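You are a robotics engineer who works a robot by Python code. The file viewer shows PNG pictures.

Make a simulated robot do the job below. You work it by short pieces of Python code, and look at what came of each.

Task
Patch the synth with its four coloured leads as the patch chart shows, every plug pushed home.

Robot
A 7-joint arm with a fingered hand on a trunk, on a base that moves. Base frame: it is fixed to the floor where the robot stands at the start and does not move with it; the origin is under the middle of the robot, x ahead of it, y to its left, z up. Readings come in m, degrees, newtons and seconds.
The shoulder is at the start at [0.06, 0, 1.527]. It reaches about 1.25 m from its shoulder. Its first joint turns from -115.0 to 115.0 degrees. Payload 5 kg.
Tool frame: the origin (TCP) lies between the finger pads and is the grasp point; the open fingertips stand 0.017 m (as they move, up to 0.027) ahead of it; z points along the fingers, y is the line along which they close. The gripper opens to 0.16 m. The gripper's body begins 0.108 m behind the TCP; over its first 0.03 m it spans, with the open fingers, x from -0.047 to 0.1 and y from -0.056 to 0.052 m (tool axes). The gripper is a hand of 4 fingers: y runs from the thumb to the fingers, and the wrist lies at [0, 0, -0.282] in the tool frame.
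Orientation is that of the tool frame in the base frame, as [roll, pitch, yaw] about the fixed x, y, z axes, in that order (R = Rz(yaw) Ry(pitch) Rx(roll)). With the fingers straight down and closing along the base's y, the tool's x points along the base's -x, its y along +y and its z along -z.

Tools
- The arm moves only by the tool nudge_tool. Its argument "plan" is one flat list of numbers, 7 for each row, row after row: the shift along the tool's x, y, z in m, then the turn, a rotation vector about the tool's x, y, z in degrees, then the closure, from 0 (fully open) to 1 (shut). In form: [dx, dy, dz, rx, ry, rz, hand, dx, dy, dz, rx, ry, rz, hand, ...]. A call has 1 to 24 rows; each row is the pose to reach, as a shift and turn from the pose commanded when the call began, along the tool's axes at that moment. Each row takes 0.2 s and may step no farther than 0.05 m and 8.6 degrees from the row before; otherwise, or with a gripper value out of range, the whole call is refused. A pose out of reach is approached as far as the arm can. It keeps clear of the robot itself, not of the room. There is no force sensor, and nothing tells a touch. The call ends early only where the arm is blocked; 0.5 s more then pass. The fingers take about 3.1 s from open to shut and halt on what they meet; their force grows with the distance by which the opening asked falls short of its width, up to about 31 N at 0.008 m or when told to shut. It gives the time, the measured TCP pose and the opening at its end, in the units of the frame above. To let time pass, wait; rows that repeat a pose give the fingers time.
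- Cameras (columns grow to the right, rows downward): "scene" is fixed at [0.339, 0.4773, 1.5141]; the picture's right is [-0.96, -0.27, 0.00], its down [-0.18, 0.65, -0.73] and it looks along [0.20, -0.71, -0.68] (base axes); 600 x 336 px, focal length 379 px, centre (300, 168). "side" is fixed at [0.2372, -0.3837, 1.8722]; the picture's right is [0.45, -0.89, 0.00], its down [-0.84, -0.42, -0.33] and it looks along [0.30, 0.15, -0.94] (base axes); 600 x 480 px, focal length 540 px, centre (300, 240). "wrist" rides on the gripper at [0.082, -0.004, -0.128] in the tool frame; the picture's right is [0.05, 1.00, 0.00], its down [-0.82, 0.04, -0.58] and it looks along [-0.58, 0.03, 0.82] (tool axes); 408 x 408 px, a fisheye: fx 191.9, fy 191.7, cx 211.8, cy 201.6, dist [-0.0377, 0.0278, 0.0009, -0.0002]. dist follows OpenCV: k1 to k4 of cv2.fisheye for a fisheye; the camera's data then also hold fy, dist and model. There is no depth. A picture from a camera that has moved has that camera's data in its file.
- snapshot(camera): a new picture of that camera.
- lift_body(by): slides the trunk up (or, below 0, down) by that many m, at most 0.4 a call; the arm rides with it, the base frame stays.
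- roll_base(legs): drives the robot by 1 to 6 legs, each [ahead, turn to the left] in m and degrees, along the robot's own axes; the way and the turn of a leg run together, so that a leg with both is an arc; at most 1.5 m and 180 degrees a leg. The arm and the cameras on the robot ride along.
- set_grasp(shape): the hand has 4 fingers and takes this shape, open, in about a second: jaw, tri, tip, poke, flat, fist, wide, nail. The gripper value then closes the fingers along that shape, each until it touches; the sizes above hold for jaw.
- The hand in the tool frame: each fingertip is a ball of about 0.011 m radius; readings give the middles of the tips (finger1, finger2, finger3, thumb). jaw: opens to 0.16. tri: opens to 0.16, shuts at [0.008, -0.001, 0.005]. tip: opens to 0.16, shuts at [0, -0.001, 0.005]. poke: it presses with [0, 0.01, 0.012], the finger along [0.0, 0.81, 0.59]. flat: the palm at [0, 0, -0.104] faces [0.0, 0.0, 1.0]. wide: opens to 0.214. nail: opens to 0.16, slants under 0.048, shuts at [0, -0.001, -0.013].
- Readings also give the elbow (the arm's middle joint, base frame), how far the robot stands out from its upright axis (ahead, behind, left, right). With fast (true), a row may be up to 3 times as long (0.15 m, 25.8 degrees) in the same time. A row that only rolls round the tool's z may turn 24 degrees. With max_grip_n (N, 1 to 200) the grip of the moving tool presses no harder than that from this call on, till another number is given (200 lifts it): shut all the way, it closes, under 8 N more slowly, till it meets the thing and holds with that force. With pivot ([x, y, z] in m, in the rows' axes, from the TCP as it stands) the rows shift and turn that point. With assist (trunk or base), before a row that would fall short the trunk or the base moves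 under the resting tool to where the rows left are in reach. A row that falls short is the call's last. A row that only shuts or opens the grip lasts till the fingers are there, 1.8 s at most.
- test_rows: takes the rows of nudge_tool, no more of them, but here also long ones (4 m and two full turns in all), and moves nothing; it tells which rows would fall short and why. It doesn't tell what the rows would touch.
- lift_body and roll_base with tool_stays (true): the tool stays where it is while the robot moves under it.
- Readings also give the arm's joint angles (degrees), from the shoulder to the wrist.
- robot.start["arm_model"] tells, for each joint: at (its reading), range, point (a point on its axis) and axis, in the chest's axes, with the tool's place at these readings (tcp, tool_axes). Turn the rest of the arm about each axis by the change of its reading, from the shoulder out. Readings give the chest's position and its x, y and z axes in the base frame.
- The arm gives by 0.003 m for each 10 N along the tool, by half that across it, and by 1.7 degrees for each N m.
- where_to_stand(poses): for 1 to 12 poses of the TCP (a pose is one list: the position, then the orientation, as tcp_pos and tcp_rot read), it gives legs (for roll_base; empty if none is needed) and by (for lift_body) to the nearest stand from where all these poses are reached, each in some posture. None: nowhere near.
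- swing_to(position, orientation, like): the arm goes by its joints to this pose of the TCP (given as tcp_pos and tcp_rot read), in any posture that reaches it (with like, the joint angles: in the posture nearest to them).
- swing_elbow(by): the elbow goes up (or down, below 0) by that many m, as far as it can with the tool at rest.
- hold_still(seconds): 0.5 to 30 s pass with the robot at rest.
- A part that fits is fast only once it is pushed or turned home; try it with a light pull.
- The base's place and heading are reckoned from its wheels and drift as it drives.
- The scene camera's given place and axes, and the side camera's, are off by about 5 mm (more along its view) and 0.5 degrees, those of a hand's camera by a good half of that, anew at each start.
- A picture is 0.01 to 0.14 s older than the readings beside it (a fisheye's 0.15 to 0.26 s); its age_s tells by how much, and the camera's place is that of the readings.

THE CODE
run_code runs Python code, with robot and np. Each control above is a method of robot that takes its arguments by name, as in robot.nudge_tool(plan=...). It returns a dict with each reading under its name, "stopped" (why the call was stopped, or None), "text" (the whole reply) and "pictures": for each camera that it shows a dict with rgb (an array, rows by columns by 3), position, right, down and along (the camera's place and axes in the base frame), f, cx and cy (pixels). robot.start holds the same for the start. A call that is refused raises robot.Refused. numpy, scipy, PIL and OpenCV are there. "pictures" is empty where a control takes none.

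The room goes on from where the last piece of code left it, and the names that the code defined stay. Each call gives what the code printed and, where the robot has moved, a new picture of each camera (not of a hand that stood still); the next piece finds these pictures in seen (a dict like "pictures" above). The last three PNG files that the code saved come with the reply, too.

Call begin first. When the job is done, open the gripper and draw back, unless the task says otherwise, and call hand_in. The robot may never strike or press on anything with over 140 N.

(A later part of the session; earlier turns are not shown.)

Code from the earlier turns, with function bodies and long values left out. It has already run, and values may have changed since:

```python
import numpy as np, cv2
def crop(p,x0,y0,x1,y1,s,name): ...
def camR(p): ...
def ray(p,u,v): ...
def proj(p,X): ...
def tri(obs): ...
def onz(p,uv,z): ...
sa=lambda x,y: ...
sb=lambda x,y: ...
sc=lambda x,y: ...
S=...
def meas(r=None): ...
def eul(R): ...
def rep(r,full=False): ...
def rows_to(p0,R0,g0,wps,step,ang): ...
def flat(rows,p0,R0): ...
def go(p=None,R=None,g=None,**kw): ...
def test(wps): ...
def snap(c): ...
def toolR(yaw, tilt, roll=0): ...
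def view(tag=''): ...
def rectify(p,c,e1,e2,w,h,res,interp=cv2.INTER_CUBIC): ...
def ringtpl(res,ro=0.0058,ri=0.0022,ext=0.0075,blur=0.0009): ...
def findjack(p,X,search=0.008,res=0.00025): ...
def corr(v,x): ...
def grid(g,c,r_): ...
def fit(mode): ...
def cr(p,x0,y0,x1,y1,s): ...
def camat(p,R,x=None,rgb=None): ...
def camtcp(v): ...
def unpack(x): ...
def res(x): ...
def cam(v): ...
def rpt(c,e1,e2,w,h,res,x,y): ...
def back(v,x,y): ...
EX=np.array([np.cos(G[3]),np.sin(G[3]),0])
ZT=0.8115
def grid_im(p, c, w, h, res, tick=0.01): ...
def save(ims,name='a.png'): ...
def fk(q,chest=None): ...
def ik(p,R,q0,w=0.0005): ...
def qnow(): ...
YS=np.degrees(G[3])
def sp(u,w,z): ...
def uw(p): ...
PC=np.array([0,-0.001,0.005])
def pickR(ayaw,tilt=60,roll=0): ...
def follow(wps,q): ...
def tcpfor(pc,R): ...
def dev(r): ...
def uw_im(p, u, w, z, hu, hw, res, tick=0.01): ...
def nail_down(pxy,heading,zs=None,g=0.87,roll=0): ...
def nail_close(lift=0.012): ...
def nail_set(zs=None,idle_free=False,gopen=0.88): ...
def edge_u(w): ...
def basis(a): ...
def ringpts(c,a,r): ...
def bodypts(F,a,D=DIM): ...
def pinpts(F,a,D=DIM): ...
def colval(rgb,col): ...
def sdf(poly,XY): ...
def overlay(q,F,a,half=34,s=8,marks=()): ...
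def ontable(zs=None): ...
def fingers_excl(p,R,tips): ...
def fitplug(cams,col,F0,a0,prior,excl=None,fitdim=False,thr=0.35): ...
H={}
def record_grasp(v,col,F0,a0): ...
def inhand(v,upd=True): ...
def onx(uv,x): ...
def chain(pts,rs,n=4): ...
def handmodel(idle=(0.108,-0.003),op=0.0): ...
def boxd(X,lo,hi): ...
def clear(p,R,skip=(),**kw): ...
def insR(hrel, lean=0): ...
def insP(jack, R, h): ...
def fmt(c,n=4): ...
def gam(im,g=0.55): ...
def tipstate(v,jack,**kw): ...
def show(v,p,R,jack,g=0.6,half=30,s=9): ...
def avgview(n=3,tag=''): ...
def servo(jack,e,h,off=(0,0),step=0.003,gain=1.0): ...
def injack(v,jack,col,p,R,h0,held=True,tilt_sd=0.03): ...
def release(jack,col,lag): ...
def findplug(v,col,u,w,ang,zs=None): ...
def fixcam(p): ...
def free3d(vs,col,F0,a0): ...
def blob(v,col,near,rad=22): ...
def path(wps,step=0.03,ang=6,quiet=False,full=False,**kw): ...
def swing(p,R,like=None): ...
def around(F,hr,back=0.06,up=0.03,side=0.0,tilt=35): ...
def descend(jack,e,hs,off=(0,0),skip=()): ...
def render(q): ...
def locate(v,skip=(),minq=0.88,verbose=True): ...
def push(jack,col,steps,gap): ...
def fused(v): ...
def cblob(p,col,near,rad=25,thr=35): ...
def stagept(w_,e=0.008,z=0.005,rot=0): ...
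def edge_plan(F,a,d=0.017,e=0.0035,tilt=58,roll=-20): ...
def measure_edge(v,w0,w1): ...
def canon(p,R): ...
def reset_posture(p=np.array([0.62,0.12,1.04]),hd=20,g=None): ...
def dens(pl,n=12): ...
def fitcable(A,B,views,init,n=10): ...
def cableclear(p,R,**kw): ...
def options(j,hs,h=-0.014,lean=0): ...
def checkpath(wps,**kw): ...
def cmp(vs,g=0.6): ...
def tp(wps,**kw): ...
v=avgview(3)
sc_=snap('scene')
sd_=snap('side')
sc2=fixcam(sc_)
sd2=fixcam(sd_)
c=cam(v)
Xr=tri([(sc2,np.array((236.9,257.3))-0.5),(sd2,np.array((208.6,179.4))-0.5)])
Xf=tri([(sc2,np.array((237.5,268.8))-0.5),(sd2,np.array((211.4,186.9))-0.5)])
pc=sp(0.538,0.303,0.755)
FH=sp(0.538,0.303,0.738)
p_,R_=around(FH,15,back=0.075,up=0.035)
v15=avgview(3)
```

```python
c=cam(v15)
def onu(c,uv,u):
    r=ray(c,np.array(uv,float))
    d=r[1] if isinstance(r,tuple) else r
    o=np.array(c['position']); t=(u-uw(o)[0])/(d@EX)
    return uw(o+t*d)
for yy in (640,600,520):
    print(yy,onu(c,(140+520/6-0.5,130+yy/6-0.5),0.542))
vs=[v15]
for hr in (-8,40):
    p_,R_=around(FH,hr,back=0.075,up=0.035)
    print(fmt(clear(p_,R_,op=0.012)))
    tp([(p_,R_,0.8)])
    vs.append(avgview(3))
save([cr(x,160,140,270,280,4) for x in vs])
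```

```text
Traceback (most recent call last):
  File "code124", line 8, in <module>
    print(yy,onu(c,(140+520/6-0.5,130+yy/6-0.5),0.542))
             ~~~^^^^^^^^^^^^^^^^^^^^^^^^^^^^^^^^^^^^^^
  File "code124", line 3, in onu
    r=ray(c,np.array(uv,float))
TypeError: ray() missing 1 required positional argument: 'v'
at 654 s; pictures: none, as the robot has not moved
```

```python
def onu(c,uv,u):
    r=ray(c,uv[0],uv[1])
    d=r[1] if isinstance(r,tuple) else r
    o=np.array(c['position']); t=(u-uw(o)[0])/(d@EX)
    return uw(o+t*d)
for yy in (640,600,520):
    print(yy,onu(c,(140+520/6-0.5,130+yy/6-0.5),0.542))
vs=[v15]
for hr in (-5,40):
    p_,R_=around(FH,hr,back=0.075,up=0.035)
    print(fmt(clear(p_,R_,op=0.012)))
    tp([(p_,R_,0.8)])
    vs.append(avgview(3))
save([cr(x,160,140,270,280,4) for x in vs])
print(S['last']['elbow'])
```

```text
640 [0.542  0.327  0.8112]
600 [0.542  0.3269 0.8028]
520 [0.542  0.3268 0.7859]
f3-board 29 f2-board 62 thumb-board 71 f1-board 77
every row is in reach
fingertips at the last pose, as now bent (base frame): [[0.589, 0.194, 0.782], [0.569, 0.094, 0.785], [0.631, 0.172, 0.819], [0.539, 0.047, 0.787]]
t 654.9 stop None p [0.5513 0.0715 0.7892] rot [179.8, 34.9, 148.5] w 0.0332 dp_mm [-1.  -1.8 -0.8] dR [ 0.19  0.   -0.19]
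thumb-board 36 f2-board 69 f3-board 101 palm-board 113
every row is in reach
fingertips at the last pose, as now bent (base frame): [[0.487, 0.124, 0.78], [0.541, 0.043, 0.785], [0.529, 0.142, 0.819], [0.553, -0.011, 0.787]]
t 657.5 stop None p [0.5434 0.016  0.7899] rot [-179.8, 34.7, -165.9] w 0.0332 dp_mm [-0.3 -0.5 -0.1] dR [-0.23  0.25  0.18]
[0.4969, 0.2434, 1.3862]
at 658 s; pictures: scene, wrist, side, a.png
```

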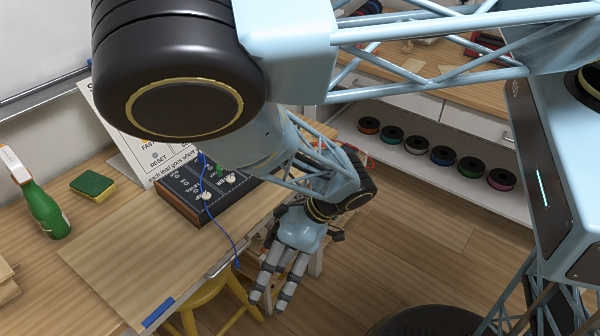

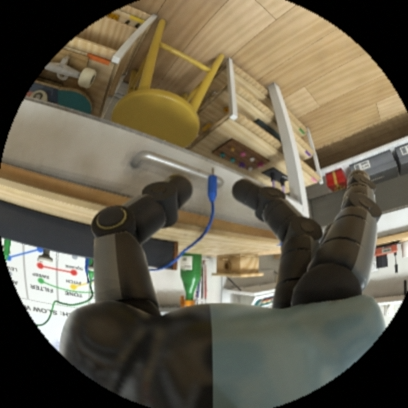

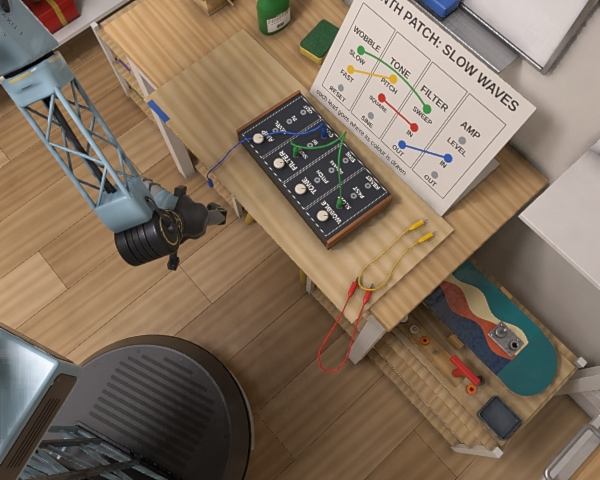

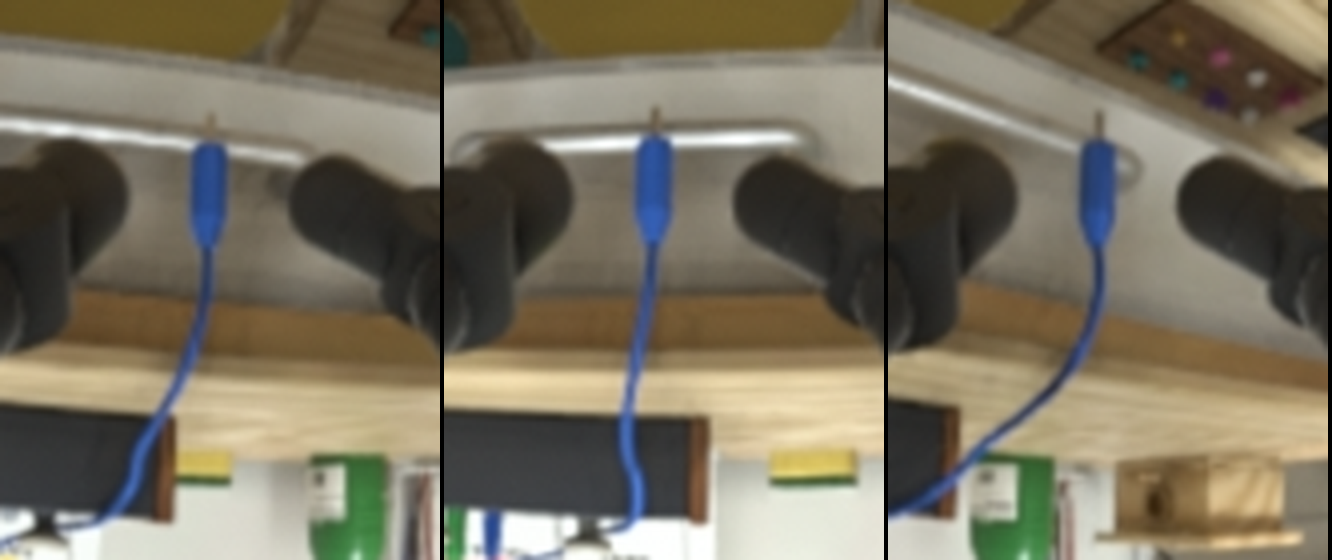

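```python
r=free3d(vs,'b',FH,np.array([0,0,-1.0]))
print(type(r), len(r))
FH,AH=r[0],r[1]
print(uw(FH),AH)
hm=handmodel(op=0.012)
print(type(hm), len(hm), hm if len(hm)<8 else hm[:3])
```

```text
face [0.5361 0.3048 0.7386] dir uwz [-0.0071 -0.0029 -1.    ] bias 0.48
<class 'tuple'> 3
[0.5361 0.3048 0.7386] [-0.0076  0.0006 -1.    ]
<class 'dict'> 6 {'thumb': array([[ 0.    , -0.03  ,  0.004 ,  0.0125],
       [ 0.    , -0.0324, -0.001 ,  0.0129],
       [ 0.    , -0.0348, -0.006 ,  0.0133],
       [ 0.    , -0.0372, -0.011 ,  0.0137],
       [ 0.    , -0.0396, -0.016 ,  0.0141],
       [ 0.    , -0.042 , -0.021 ,  0.0145],
       [ 0.    , -0.0456, -0.0276,  0.015 ],
       [ 0.    , -0.0493, -0.0342,  0.0155],
       [ 0.    , -0.0529, -0.0408,  0.016 ],
       [ 0.    , -0.0566, -0.0474,  0.0165],
       [ 0.    , -0.0602, -0.054 ,  0.017 ],
       [ 0.    , -0.0551, -0.068 ,  0.0173],
       [ 0.    , -0.0501, -0.082 ,  0.0175],
       [ 0.    , -0.045 , -0.096 ,  0.0177],
       [ 0.    , -0.04  , -0.11  ,  0.018 ]]), 'f2': array([[ 0.    ,  0.026 ,  0.006 ,  0.011 ],
       [ 0.    ,  0.03  ,  0.0022,  0.0113],
       [ 0.    ,  0.034 , -0.0016,  0.0116],
       [ 0.    ,  0.038 , -0.0054,  0.0119],
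       [ 0.    ,  0.042 , -0.0092,  0.0122],
       [ 0.    ,  0.046 , -0.013 ,  0.0125],
       [ 0.    ,  0.0484, -0.0204,  0.0126],
       [ 0.    ,  0.0509, -0.0278,  0.0127],
       [ 0.    ,  0.0533, -0.0352,  0.0128],
       [ 0.    ,  0.0558, -0.0426,  0.0129],
       [ 0.    ,  0.0582, -0.05  ,  0.013 ],
       [ 0.    ,  0.0536, -0.065 ,  0.013 ],
       [ 0.    ,  0.0491, -0.08  ,  0.013 ],
       [ 0.    ,  0.0445, -0.095 ,  0.013 ],
       [ 0.    ,  0.04  , -0.11  ,  0.013 ]]), 'f1': array([[ 0.03  ,  0.108 , -0.003 ,  0.011 ],
       [ 0.03  ,  0.1039, -0.0097,  0.0112],
       [ 0.03  ,  0.0997, -0.0164,  0.0115],
       [ 0.03  ,  0.0956, -0.0231,  0.0118],
       [ 0.03  ,  0.0914, -0.0298,  0.012 ],
       [ 0.03  ,  0.0876, -0.0385,  0.0123],
       [ 0.03  ,  0.0838, -0.0472,  0.0125],
       [ 0.03  ,  0.08  , -0.0559,  0.0128],
       [ 0.03  ,  0.0762, -0.0646,  0.013 ],
       [ 0.03  ,  0.0641, -0.0797,  0.013 ],
       [ 0.03  ,  0.0521, -0.0949,  0.013 ],
       [ 0.03  ,  0.04  , -0.11  ,  0.013 ],
       [ 0.03  ,  0.125 , -0.015 ,  0.011 ],
       [ 0.03  ,  0.1195, -0.0207,  0.0112],
       [ 0.03  ,  0.114 , -0.0265,  0.0115],
       [ 0.03  ,  0.1085, -0.0323,  0.0118],
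       [ 0.03  ,  0.103 , -0.038 ,  0.012 ],
       [ 0.03  ,  0.098 , -0.046 ,  0.0123],
       [ 0.03  ,  0.093 , -0.054 ,  0.0125],
       [ 0.03  ,  0.088 , -0.062 ,  0.0128],
       [ 0.03  ,  0.083 , -0.07  ,  0.013 ],
       [ 0.03  ,  0.0687, -0.0833,  0.013 ],
       [ 0.03  ,  0.0543, -0.0967,  0.013 ],
       [ 0.03  ,  0.04  , -0.11  ,  0.013 ]]), 'f3': array([[-0.03  ,  0.108 , -0.003 ,  0.011 ],
       [-0.03  ,  0.1039, -0.0097,  0.0112],
       [-0.03  ,  0.0997, -0.0164,  0.0115],
       [-0.03  ,  0.0956, -0.0231,  0.0118],
       [-0.03  ,  0.0914, -0.0298,  0.012 ],
       [-0.03  ,  0.0876, -0.0385,  0.0123],
       [-0.03  ,  0.0838, -0.0472,  0.0125],
       [-0.03  ,  0.08  , -0.0559,  0.0128],
       [-0.03  ,  0.0762, -0.0646,  0.013 ],
       [-0.03  ,  0.0641, -0.0797,  0.013 ],
       [-0.03  ,  0.0521, -0.0949,  0.013 ],
       [-0.03  ,  0.04  , -0.11  ,  0.013 ],
       [-0.03  ,  0.125 , -0.015 ,  0.011 ],
       [-0.03  ,  0.1195, -0.0207,  0.0112],
       [-0.03  ,  0.114 , -0.0265,  0.0115],
       [-0.03  ,  0.1085, -0.0323,  0.0118],
       [-0.03  ,  0.103 , -0.038 ,  0.012 ],
       [-0.03  ,  0.098 , -0.046 ,  0.0123],
       [-0.03  ,  0.093 , -0.054 ,  0.0125],
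       [-0.03  ,  0.088 , -0.062 ,  0.0128],
       [-0.03  ,  0.083 , -0.07  ,  0.013 ],
       [-0.03  ,  0.0687, -0.0833,  0.013 ],
       [-0.03  ,  0.0543, -0.0967,  0.013 ],
       [-0.03  ,  0.04  , -0.11  ,  0.013 ]]), 'palm': array([[-0.027, -0.036, -0.128,  0.02 ],
       [-0.027, -0.036, -0.16 ,  0.02 ],
       [-0.027,  0.   , -0.128,  0.02 ],
       [-0.027,  0.   , -0.16 ,  0.02 ],
       [-0.027,  0.032, -0.128,  0.02 ],
       [-0.027,  0.032, -0.16 ,  0.02 ],
       [ 0.   , -0.036, -0.128,  0.02 ],
       [ 0.   , -0.036, -0.16 ,  0.02 ],
       [ 0.   ,  0.   , -0.128,  0.02 ],
       [ 0.   ,  0.   , -0.16 ,  0.02 ],
       [ 0.   ,  0.032, -0.128,  0.02 ],
       [ 0.   ,  0.032, -0.16 ,  0.02 ],
       [ 0.027, -0.036, -0.128,  0.02 ],
       [ 0.027, -0.036, -0.16 ,  0.02 ],
       [ 0.027,  0.   , -0.128,  0.02 ],
       [ 0.027,  0.   , -0.16 ,  0.02 ],
       [ 0.027,  0.032, -0.128,  0.02 ],
       [ 0.027,  0.032, -0.16 ,  0.02 ],
       [ 0.   ,  0.   , -0.21 ,  0.05 ],
       [ 0.   ,  0.   , -0.25 ,  0.05 ],
       [ 0.   ,  0.   , -0.282,  0.05 ]]), 'cam': array([[ 0.06 , -0.012, -0.128,  0.018],
       [ 0.06 ,  0.006, -0.128,  0.018],
       [ 0.085, -0.012, -0.128,  0.018],
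       [ 0.085,  0.006, -0.128,  0.018]])}
at 658 s; pictures: none, as the robot has not moved
```

```python
def edgeclear(p,R,op=0.012):
    out={}
    for k,A in handmodel(op=op).items():
        X=A[:,:3]@R.T+p
        U=np.array([uw(x) for x in X]); r=A[:,3]
        eu=np.array([edge_u(x) for x in U[:,1]])
        for nm,u0,z0,z1 in (('slab',eu,0.800,ZT),('table',eu+0.03,0.60,0.80)):
            du=np.maximum(u0-U[:,0],0); dz=np.maximum(np.maximum(z0-U[:,2],U[:,2]-z1),0)
            out[k+'-'+nm]=(np.hypot(du,dz)-r).min()
    return ' '.join('%s %d'%(k,round(x*1000)) for k,x in sorted(out.items(),key=lambda t:t[1])[:4])
pc=FH-AH*0.017
for hr in (10,15,20,25,30):
    R_=toolR(YS+hr,32)
    print(hr,edgeclear(tcpfor(pc,R_),R_))
```

```text
10 f3-slab -4 thumb-slab 11 f3-table 16 f2-slab 22
15 f3-slab 4 thumb-slab 7 thumb-table 21 f2-slab 25
20 thumb-slab 3 f3-slab 12 thumb-table 18 f2-slab 28
25 thumb-slab -2 thumb-table 16 f3-slab 20 f2-slab 32
30 thumb-slab -7 thumb-table 14 f3-slab 28 f2-slab 34
at 658 s; pictures: none, as the robot has not moved
```

```python
Rp=toolR(YS+17,33)
hv=Rp[:,2].copy(); hv[2]=0; hv/=np.linalg.norm(hv)
pt=tcpfor(pc,Rp)
print(edgeclear(pt,Rp,0.008))
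tp([(pt-hv*0.06+np.array([0,0,0.005]),Rp,0.83),(pt-hv*0.025,Rp,0.83)],step=0.015)
robot.hold_still(seconds=0.5)
v=avgview(3)
r=free3d(vs+[v],'b',FH,AH); FH,AH=r[0],r[1]
pc=FH-AH*0.017; pt=tcpfor(pc,Rp)
path([(pt,Rp,0.83)],step=0.006)
v=avgview(3)
c=cam(v)
print(np.round(Rp.T@(pc-np.array(S['last']['tcp_pos']))*1000,1))
save([overlay(c,FH,AH,half=40,s=8)])
```

```text
thumb-slab 7 f3-slab 8 thumb-table 21 f2-slab 26
every row is in reach
fingertips at the last pose, as now bent (base frame): [[0.576, 0.171, 0.756], [0.596, 0.067, 0.755], [0.625, 0.163, 0.788], [0.586, 0.013, 0.756]]
t 660.5 stop None p [0.5883 0.043  0.7594] rot [179.9, 33.1, 170.7] w 0.0271 dp_mm [-0.2  0.8 -0.4] dR [ 0.07 -0.11 -0.05]
face [0.5362 0.3047 0.7384] dir uwz [-0.0042 -0.0053 -1.    ] bias 0.49
t 662.9 stop None p [0.6129 0.0375 0.7595] rot [-180.0, 33.1, 170.7] w 0.0271 dp_mm [-0.3 -0.7 -0.1] dR [-0.02 -0.1  -0.11]
[-0.2 -0.3  5. ]
at 663 s; pictures: scene, wrist, side, a.png
```

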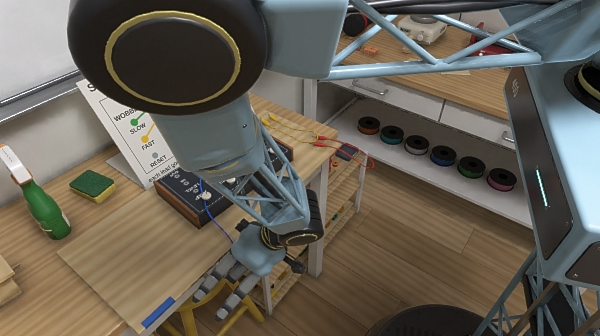

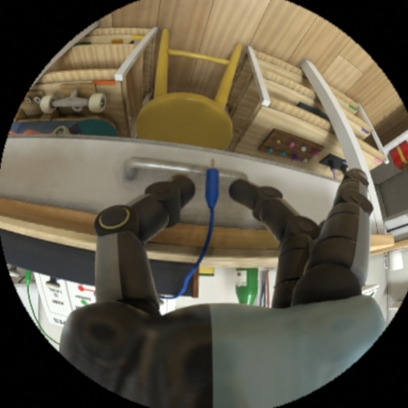

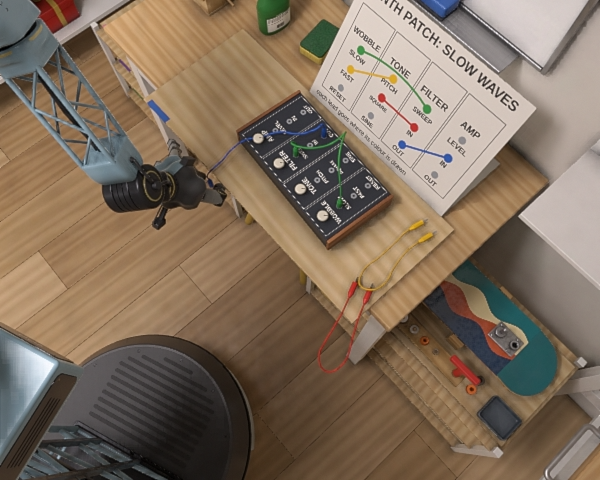

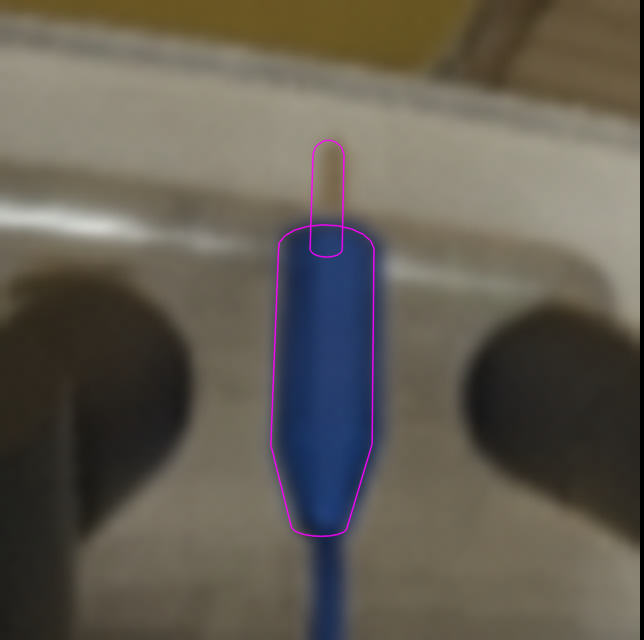

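```python
go(g=0.87,max_grip_n=5); go(g=0.90); go(g=1.0)
robot.hold_still(seconds=1.0)
v=avgview(3)
p_,R_=fused(v)[:2] if isinstance(fused(v),tuple) else (None,None)
print(p_,S['last']['gripper_width'])
H.update(F=R_.T@(FH-p_),a=R_.T@AH,col='b'); H['F0']=H['F'].copy(); H['a0']=H['a'].copy()
print(H)
inhand(v)
print(H)
c=cam(v)
save([overlay(c,p_+R_@H['F'],R_@H['a'],half=40,s=8)])
```

```text
t 664.4 stop None p [0.6127 0.0375 0.7595] rot [179.8, 33.1, 170.7] w 0.0196 dp_mm [-0.5 -0.7 -0.1] dR [ 0.15 -0.13  0.  ]
t 665.1 stop None p [0.6127 0.0375 0.7595] rot [179.8, 33.1, 170.7] w 0.0151 dp_mm [-0.5 -0.7 -0.1] dR [ 0.15 -0.13  0.  ]
t 666.3 stop None p [0.6128 0.0375 0.7595] rot [179.8, 33.1, 170.7] w 0.0086 dp_mm [-0.4 -0.7 -0.1] dR [ 0.15 -0.13  0.  ]
[0.6131 0.0378 0.7593] 0.0086
{'F': array([ 0.0092, -0.0007,  0.019 ]), 'a': array([ 0.55  , -0.005 ,  0.8352]), 'col': 'b', 'F0': array([ 0.0092, -0.0007,  0.019 ]), 'a0': array([ 0.55  , -0.005 ,  0.8352])}
inhand dF mm [-0.16 -0.25 -0.24] a [ 0.5495 -0.0432  0.8344] bias 0.07
{'F': array([ 0.009 , -0.0009,  0.0188]), 'a': array([ 0.5495, -0.0432,  0.8344]), 'col': 'b', 'F0': array([ 0.0092, -0.0007,  0.019 ]), 'a0': array([ 0.55  , -0.005 ,  0.8352])}
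at 668 s; pictures: scene, wrist, side, a.png
```

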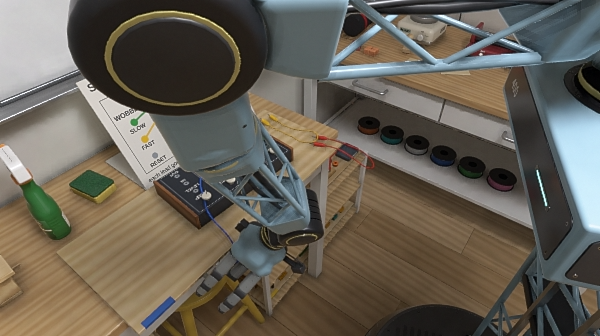

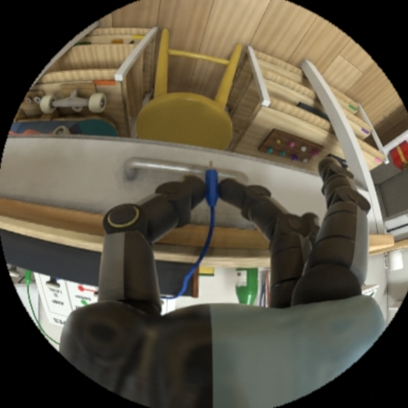

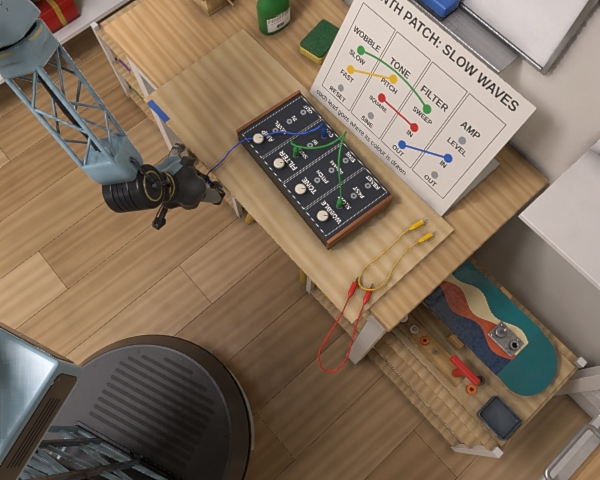

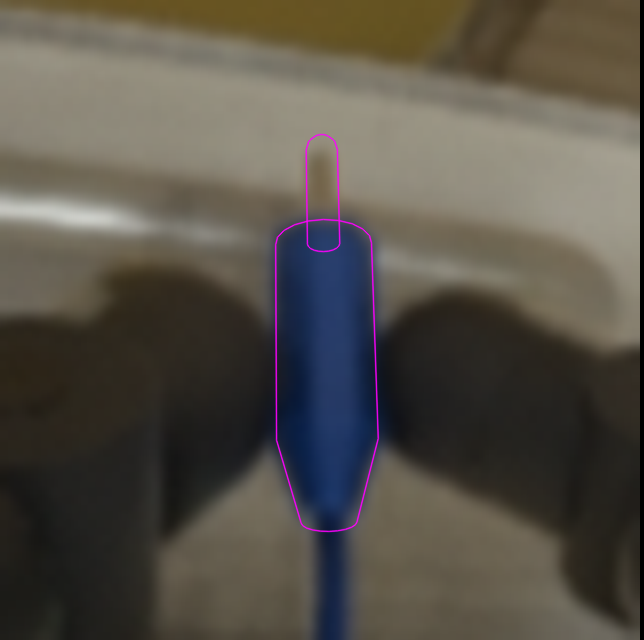

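```python
Rq=S['R'].copy()
Ri=insR(-10)
p0=S['p'].copy()
wps=[(p0-EX*0.016+np.array([0,0,0.018]),Rq,1.0),(p0-EX*0.020+np.array([0,0,0.06]),Rq,1.0),(p0-EX*0.018+np.array([0,0,0.10]),Rq,1.0),(sp(0.56,0.34,0.885),Rq,1.0)]
for a_,b_,c_ in wps: print(edgeclear(a_,b_,0.0))
tp(wps,step=0.012)
v=avgview(2); inhand(v,upd=False)
print(S['last']['elbow'])
```

```text
f3-slab 16 thumb-slab 17 f2-slab 27 thumb-table 38
thumb-slab 13 f2-slab 20 f3-slab 30 thumb-table 45
thumb-slab 38 f2-slab 41 f3-slab 62 thumb-table 65
f1-slab 56 f2-slab 57 thumb-slab 58 thumb-table 69
every row is in reach
fingertips at the last pose, as now bent (base frame): [[0.645, 0.161, 0.867], [0.658, 0.071, 0.88], [0.695, 0.153, 0.899], [0.652, 0.041, 0.881]]
t 671.6 stop None p [0.6535 0.0586 0.8844] rot [179.9, 33.1, 170.7] w 0.0086 dp_mm [ 0.9  0.7 -0.6] dR [ 0.07 -0.11 -0.05]
inhand dF mm [-0.04 -0.27 -0.06] a [ 0.5495 -0.0396  0.8345] bias 0.17
[0.4629, 0.2394, 1.5536]
at 672 s; pictures: scene, wrist, side
```

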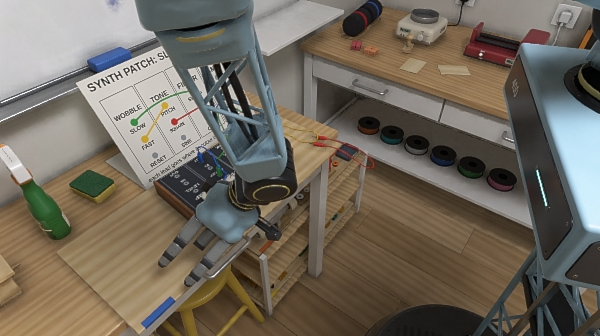

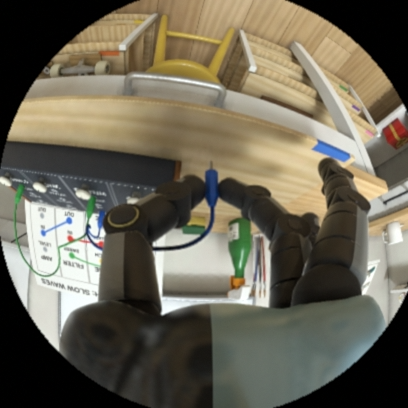

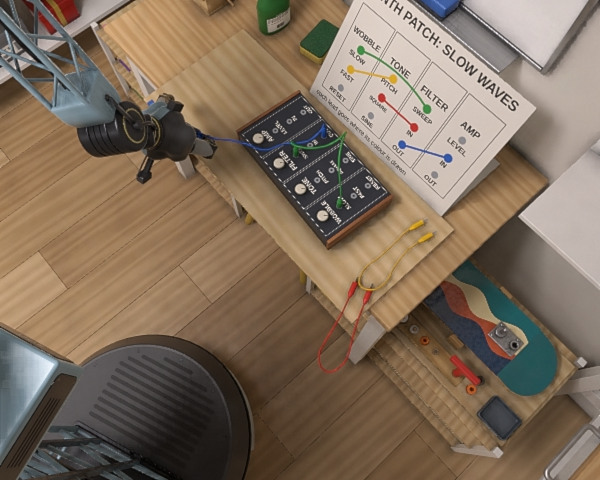

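```python
sd_=snap('side')
save([cr(sd_,180,100,350,200,5),cr(v,60,160,230,270,4)])
```

```text
at 672 s; pictures: a.png
```

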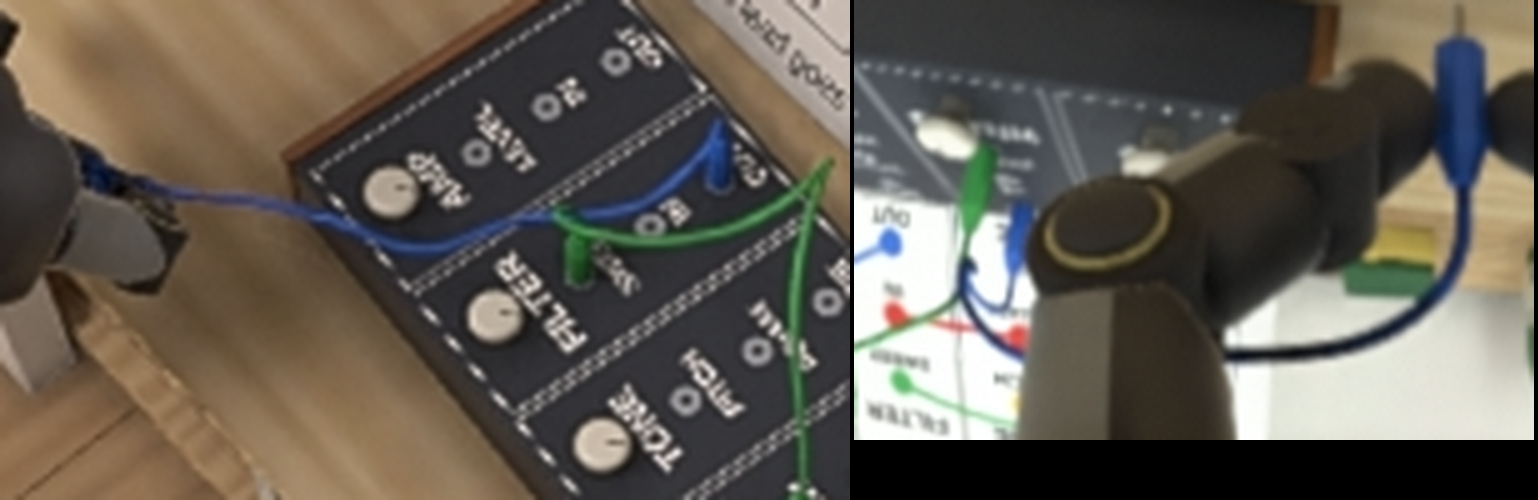

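```python
Ri=insR(-10)
pa=insP('AIN',Ri,0.03)
print(uw(pa))
wps=[(sp(0.62,0.40,0.92),Rq,1.0),(sp(0.70,0.44,0.94),insR(0),1.0),(sp(0.765,0.39,0.94),Ri,1.0)]
print(checkpath([(a_,b_) for a_,b_,c_ in wps]+[(pa,Ri)]))
tp(wps,step=0.015)
v=avgview(2); inhand(v,upd=False)
```

```text
[0.7388 0.2726 0.9202]
clear: thumb~green 33 thumb-synth 47 thumb-SWEEP 48 f2-synth 48 f1-board 57 f2-board 62
0.03310269579029568
every row is in reach
fingertips at the last pose, as now bent (base frame): [[0.899, 0.108, 0.926], [0.87, 0.022, 0.935], [0.938, 0.077, 0.959], [0.85, -0.002, 0.936]]
t 676.6 stop None p [0.8557 0.0134 0.9394] rot [176.8, 33.3, 142.3] w 0.0086 dp_mm [-2.9  1.1 -0.6] dR [ 0.17 -0.1   0.25]
inhand dF mm [-0.32 -0.33 -0.49] a [ 0.5495 -0.0398  0.8345] bias 0.07
at 677 s; pictures: scene, wrist, side
```

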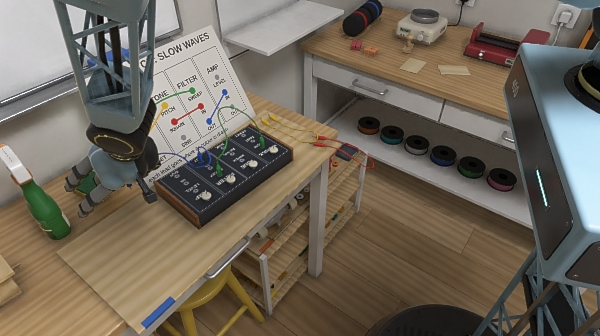

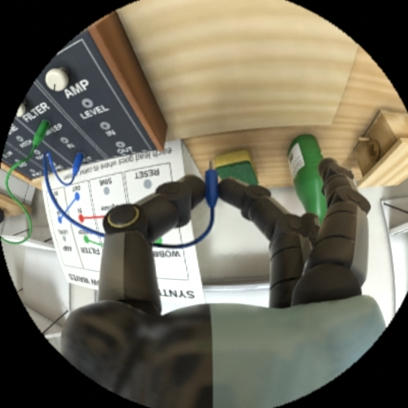

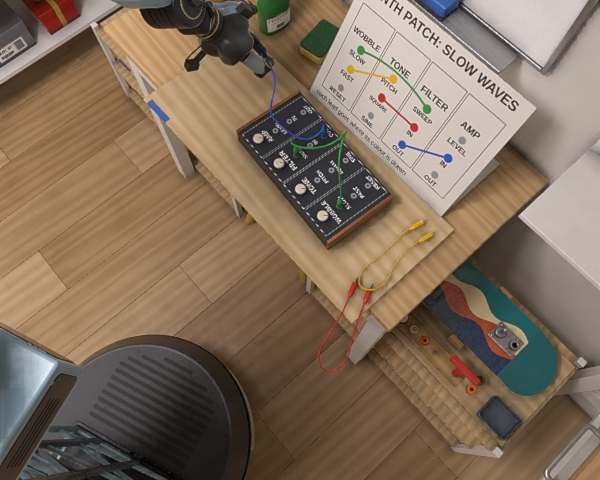

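```python
inhand(v)
Ri=insR(-10)
pa=insP('AIN',Ri,0.035); pb=insP('AIN',Ri,0.012)
wps=[(sp(0.765,0.31,0.935),Ri,1.0),(pa,Ri,1.0),(pb,Ri,1.0)]
print(checkpath([(a_,b_) for a_,b_,c_ in wps]))
tp(wps,step=0.012)
v=avgview(3); inhand(v)
p,R,e=tipstate(v,'AIN')
save([show(v,p,R,'AIN')])
```

```text
inhand dF mm [-0.32 -0.33 -0.49] a [ 0.5495 -0.0398  0.8345] bias 0.07
clear: thumb~green 20 thumb-synth 29 f2-synth 30 thumb-SWEEP 35 thumb-FOUT 70 palm~green 82
0.020188245159732096
every row is in reach
fingertips at the last pose, as now bent (base frame): [[0.824, 0.014, 0.888], [0.794, -0.072, 0.897], [0.863, -0.017, 0.92], [0.775, -0.096, 0.898]]
t 680.1 stop None p [ 0.7843 -0.0821  0.901 ] rot [177.3, 33.1, 142.1] w 0.0086 dp_mm [ 0.9 -0.7 -0.9] dR [ 0.12  0.2  -0.22]
inhand dF mm [ 0.27 -0.55  0.41] a [ 0.5489 -0.0617  0.8336] bias 0.0
loc 29 feat; shift [-0.6 -0.9  0.5] [ 0.04  0.06 -0.29] med px 0.08
tip-jack fwd,left,up mm [ 0.06 -1.35 11.41] lean fwd,left deg [-0.2 -1.3]
at 681 s; pictures: scene, wrist, side, a.png
```

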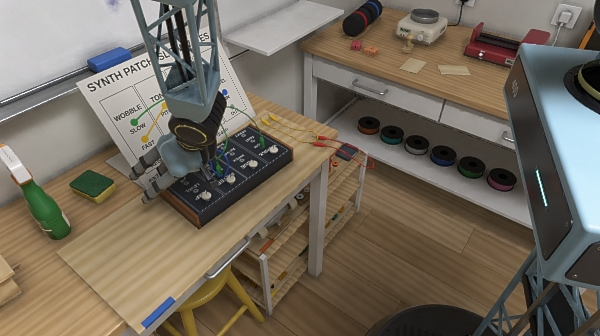

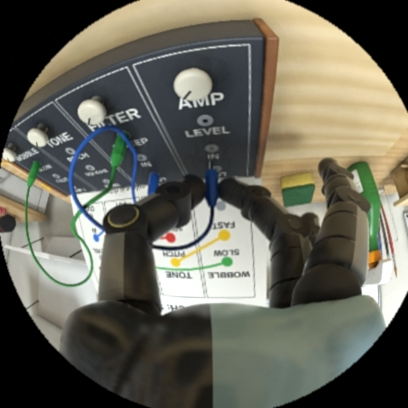

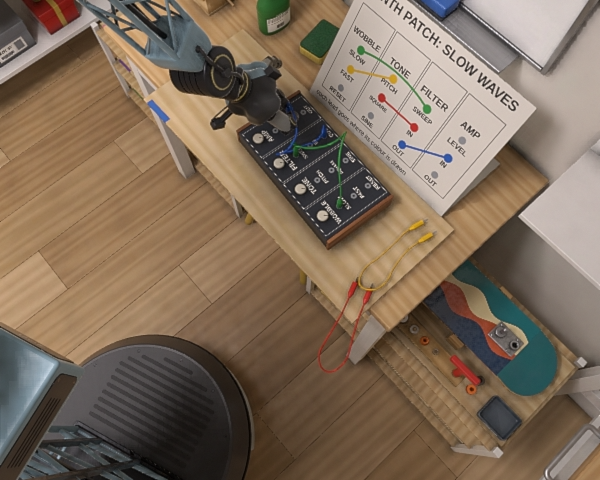

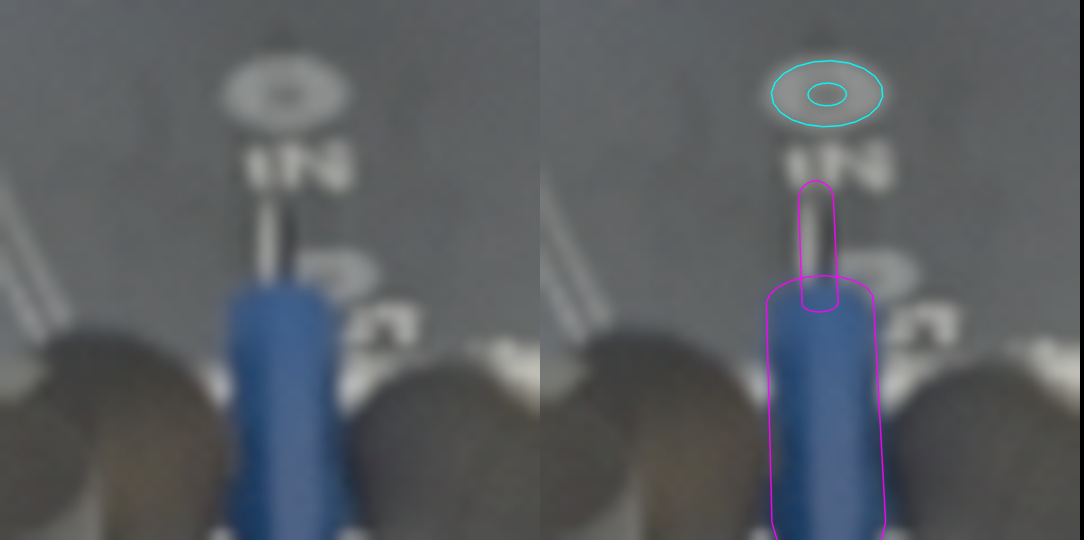

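```python
r=descend('AIN',e,[0.004,0.001,-0.0015,-0.004])
```

```text
inhand dF mm [ 0.33 -0.53  0.51] a [ 0.5492 -0.0545  0.8339] bias -0.02
loc 29 feat; shift [-0.5 -0.7  0.6] [ 0.06  0.01 -0.24] med px 0.08
tip-jack fwd,left,up mm [ 0.27 -0.48  4.18] lean fwd,left deg [-0.2 -1.2]
   h 0.004 w 0.0086 lag [-0.3 -1.1  0.7]
inhand dF mm [ 0.24 -0.54  0.37] a [ 0.5492 -0.0538  0.834 ] bias -0.07
loc 28 feat; shift [-1.  -0.2  0.3] [ 0.06  0.09 -0.27] med px 0.07
tip-jack fwd,left,up mm [-1.18 -0.28  0.77] lean fwd,left deg [-0.2 -1.3]
   h 0.001 w 0.0086 lag [-1.4 -0.5  0.4]
inhand dF mm [ 0.11 -0.31  0.17] a [ 0.5492 -0.0528  0.834 ] bias 0.09
loc 28 feat; shift [-0.2 -0.5  0.6] [ 0.08  0.08 -0.24] med px 0.07
tip-jack fwd,left,up mm [ 0.28  0.06 -1.41] lean fwd,left deg [-0.2 -1.3]
   h -0.0015 w 0.0087 lag [-0.9 -0.7  0.5]
inhand dF mm [ 0.23 -0.67  0.36] a [ 0.5484 -0.0714  0.8332] bias 0.32
loc 25 feat; shift [-0.5 -0.5  0.2] [ 0.03  0.03 -0.25] med px 0.07
tip-jack fwd,left,up mm [ 1.12  0.14 -4.49] lean fwd,left deg [-0.2 -1.3]
   h -0.004 w 0.0087 lag [-0.2 -1.2  0. ]
at 686 s; pictures: scene, wrist, side
```

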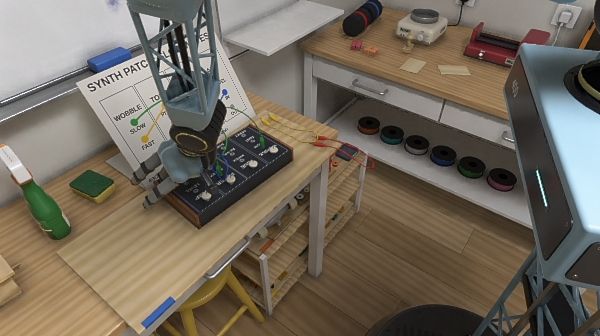

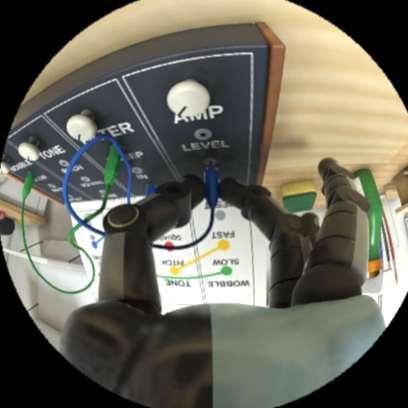

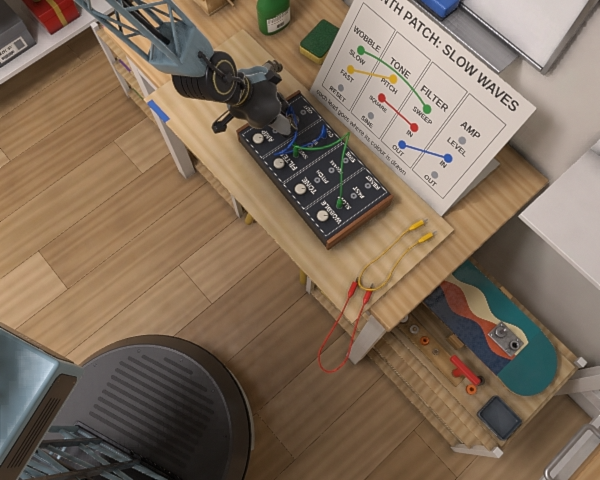

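```python
hv=S['R'][:,2].copy(); hv[2]=0; hv/=np.linalg.norm(hv)
go(p=S['p']+np.array([0,0,-0.002])-hv*0.0006)
v=avgview(3); inhand(v,upd=False)
p,R,e=tipstate(v,'AIN')
save([show(v,p,R,'AIN')])
```

```text
t 686.4 stop None p [ 0.7841 -0.0816  0.8854] rot [177.3, 33.1, 142.1] w 0.0087 dp_mm [-0.4 -1.4  0.9] dR [ 0.12  0.2  -0.22]
inhand dF mm [ 0.08 -0.48  0.13] a [ 0.5486 -0.0681  0.8333] bias 0.22
loc 25 feat; shift [-0.6 -0.6  0.8] [ 0.08  0.04 -0.23] med px 0.08
tip-jack fwd,left,up mm [ 0.32 -0.22 -5.5 ] lean fwd,left deg [-0.2 -1.2]
at 687 s; pictures: scene, wrist, side, a.png
```

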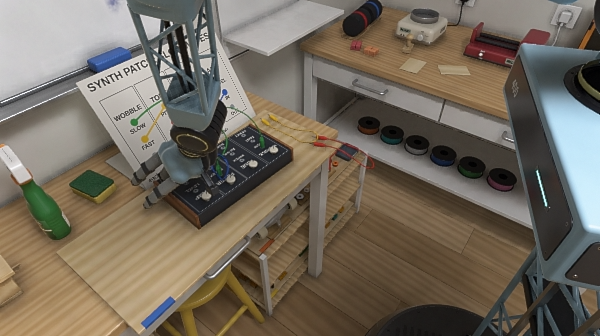

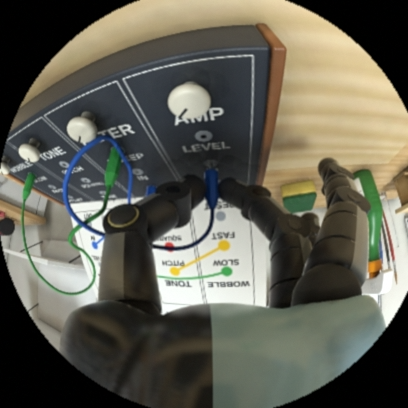

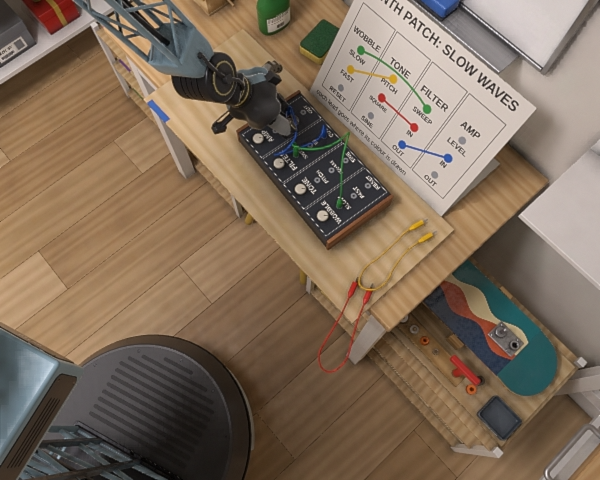

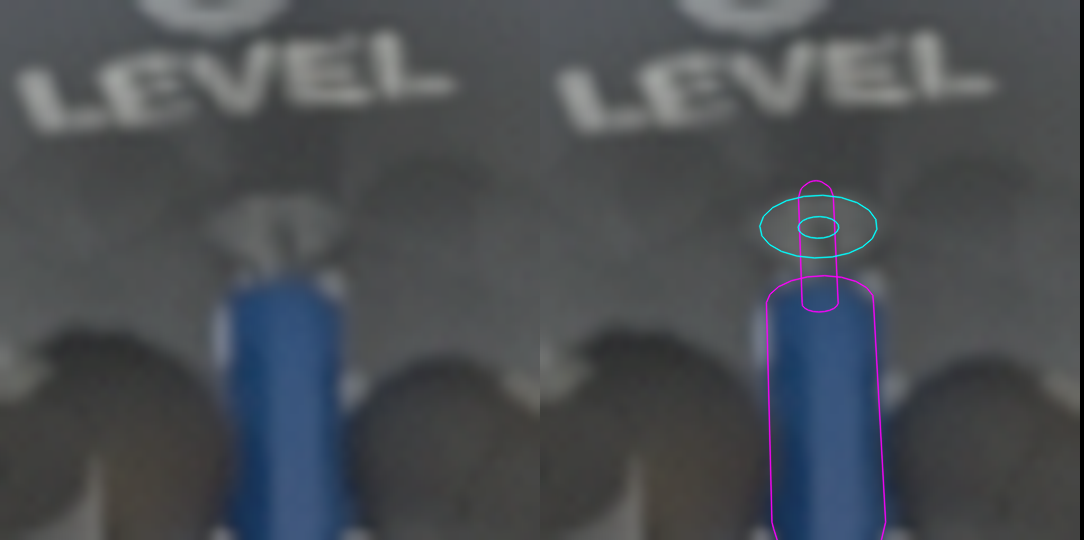

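```python
go(g=1.0,max_grip_n=25)
gap,lag=push('AIN','b',[0.004,0.004,0.003,0.002],0.0085)
print(gap,lag)
```

```text
t 687.6 stop None p [ 0.7841 -0.0816  0.8849] rot [177.3, 33.1, 142.1] w 0.0086 dp_mm [-0.4 -1.4  0.4] dR [ 0.12  0.2  -0.22]
w 0.0086 lag [-0.5 -1.6  1.6] [ 0.16  0.14 -0.38] pinch h 22.3
AIN gap mm 6.5 xy [-0.1  0.3] lean [ 1.4 -3. ] bias 0.12
w 0.0086 lag [-0.9 -1.7  2.9] [ 0.15  0.03 -0.39] pinch h 19.6
AIN gap mm 3.7 xy [-0.   0.1] lean [ 0.3 -1.9] bias 0.13
w 0.0087 lag [-0.8 -1.7  3.1] [ 0.16  0.06 -0.32] pinch h 16.8
AIN gap mm 1.0 xy [0.  0.1] lean [ 2.4 -3.6] bias 0.05
w 0.0087 lag [-0.6 -2.   3.7] [ 0.14  0.06 -0.36] pinch h 15.4
AIN gap mm -0.6 xy [0. 0.] lean [-1.  -0.5] bias 0.12
-0.0006066236548574189 0.0037051640439924594
at 692 s; pictures: scene, wrist, side, a.png
```

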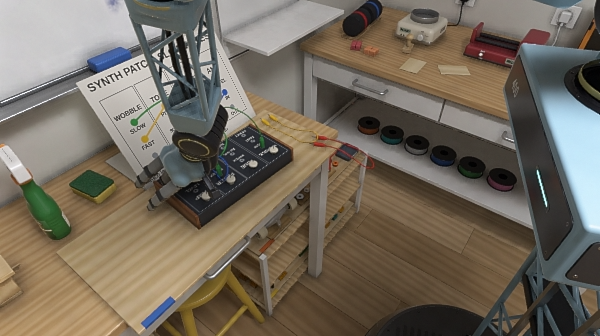

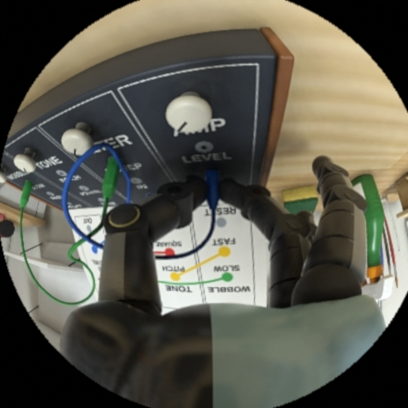

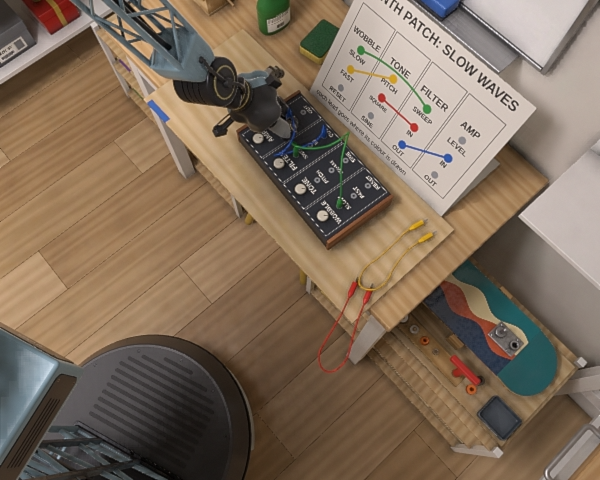

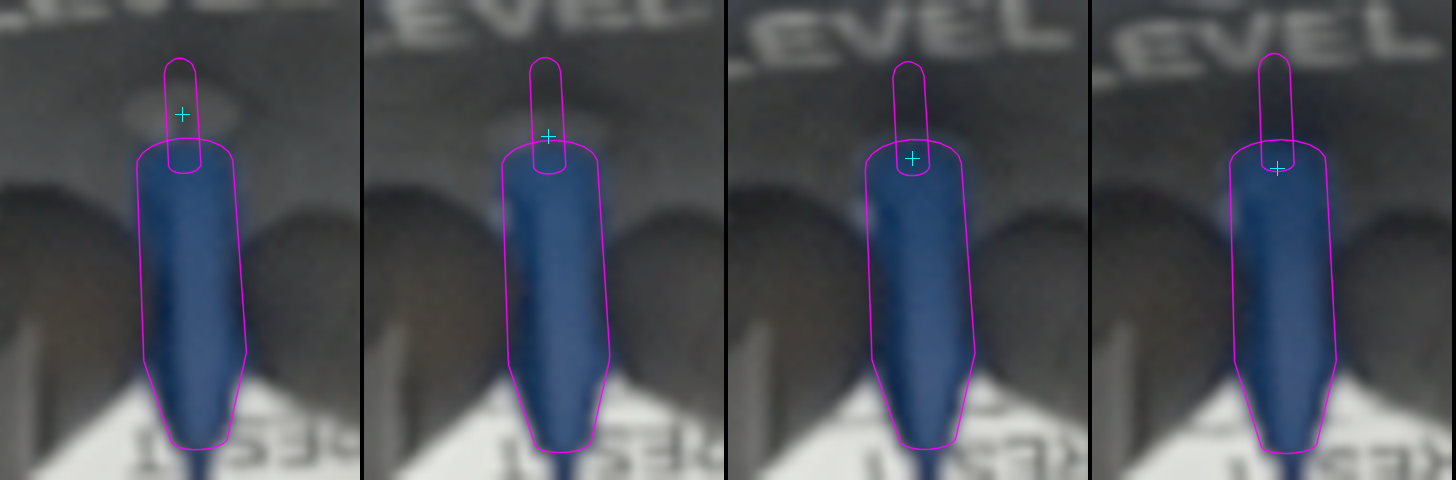

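```python
gap,lag=push('AIN','b',[0.0025],0.0)
r=release('AIN','b',lag)
go(p=S['p']-S['R'][:,2]*0.035,max_grip_n=5)
```

```text
w 0.0086 lag [-0.7 -1.5  6.1] [ 0.19 -0.02 -0.34] pinch h 15.3
AIN gap mm -0.1 xy [0.2 0.4] lean [ 2.8 -3. ] bias 0.21
loc 27 feat; shift [-0.1 -0.3  1.1] [ 0.04  0.03 -0.24] med px 0.05
AIN gap mm 1.3 xy [0.  0.3] lean [ 5.9 -3.5] bias 0.72
t 699.4 stop None p [ 0.7626 -0.0641  0.9186] rot [177.1, 33.0, 142.1] w 0.0215 dp_mm [-0.1  2.1  0.2] dR [ 0.32  0.18 -0.11]
at 699 s; pictures: scene, wrist, side, a.png
```

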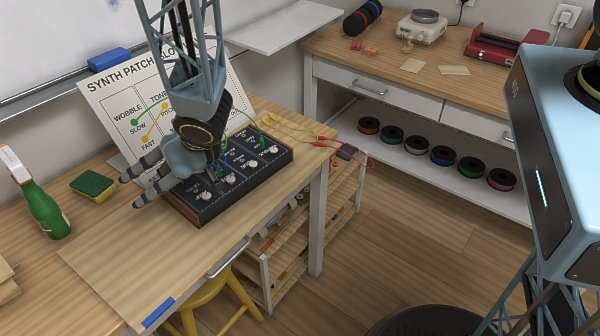

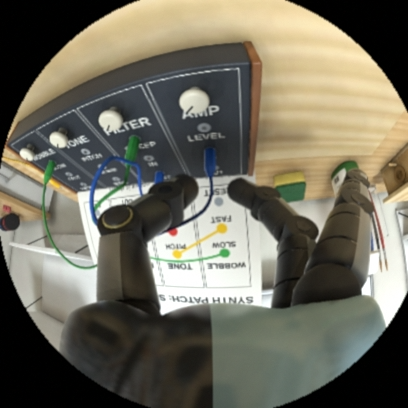

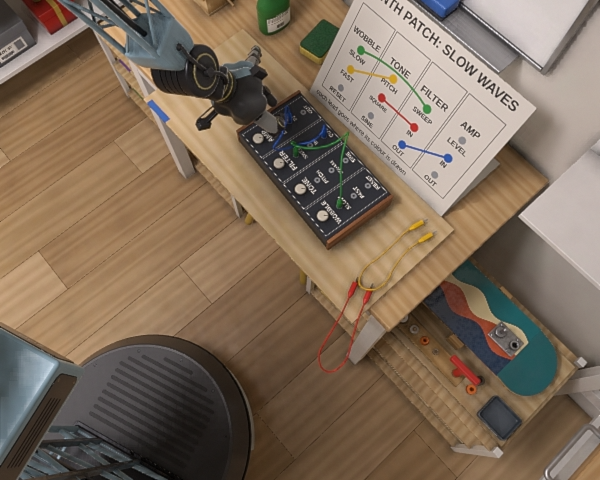

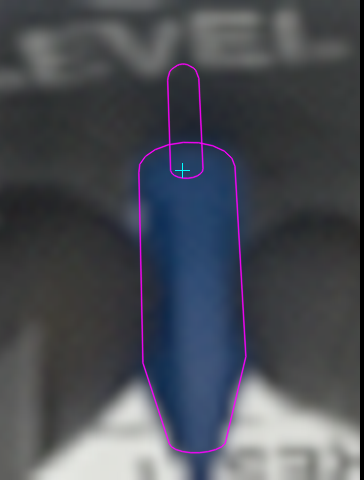

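```python
go(p=S['p']-S['R'][:,2]*0.06)
vA=avgview(3)
Rv=toolR(YS,45)
tp([(sp(0.60,0.22,0.97),Rv,0.5),(sp(0.60,0.17,0.95),Rv,0.0)])
vB=avgview(3); sc_=snap('scene'); sd_=snap('side')
save([cr(vB,100,80,330,310,4)])
```

```text
t 700.4 stop None p [ 0.7349 -0.0489  0.9678] rot [177.1, 33.0, 142.1] w 0.0215 dp_mm [ 0.  -0.6 -0.6] dR [ 0.32  0.18 -0.11]
every row is in reach
fingertips at the last pose, as now bent (base frame): [[0.641, 0.011, 0.938], [0.627, -0.094, 0.946], [0.678, -0.005, 0.982], [0.606, -0.135, 0.946]]
t 702.5 stop None p [ 0.6137 -0.1105  0.9469] rot [-179.8, 44.9, 153.9] w 0.0885 dp_mm [ 0.3  1.8 -3.1] dR [-0.08  0.15 -0.05]
at 703 s; pictures: scene, wrist, side, a.png
```

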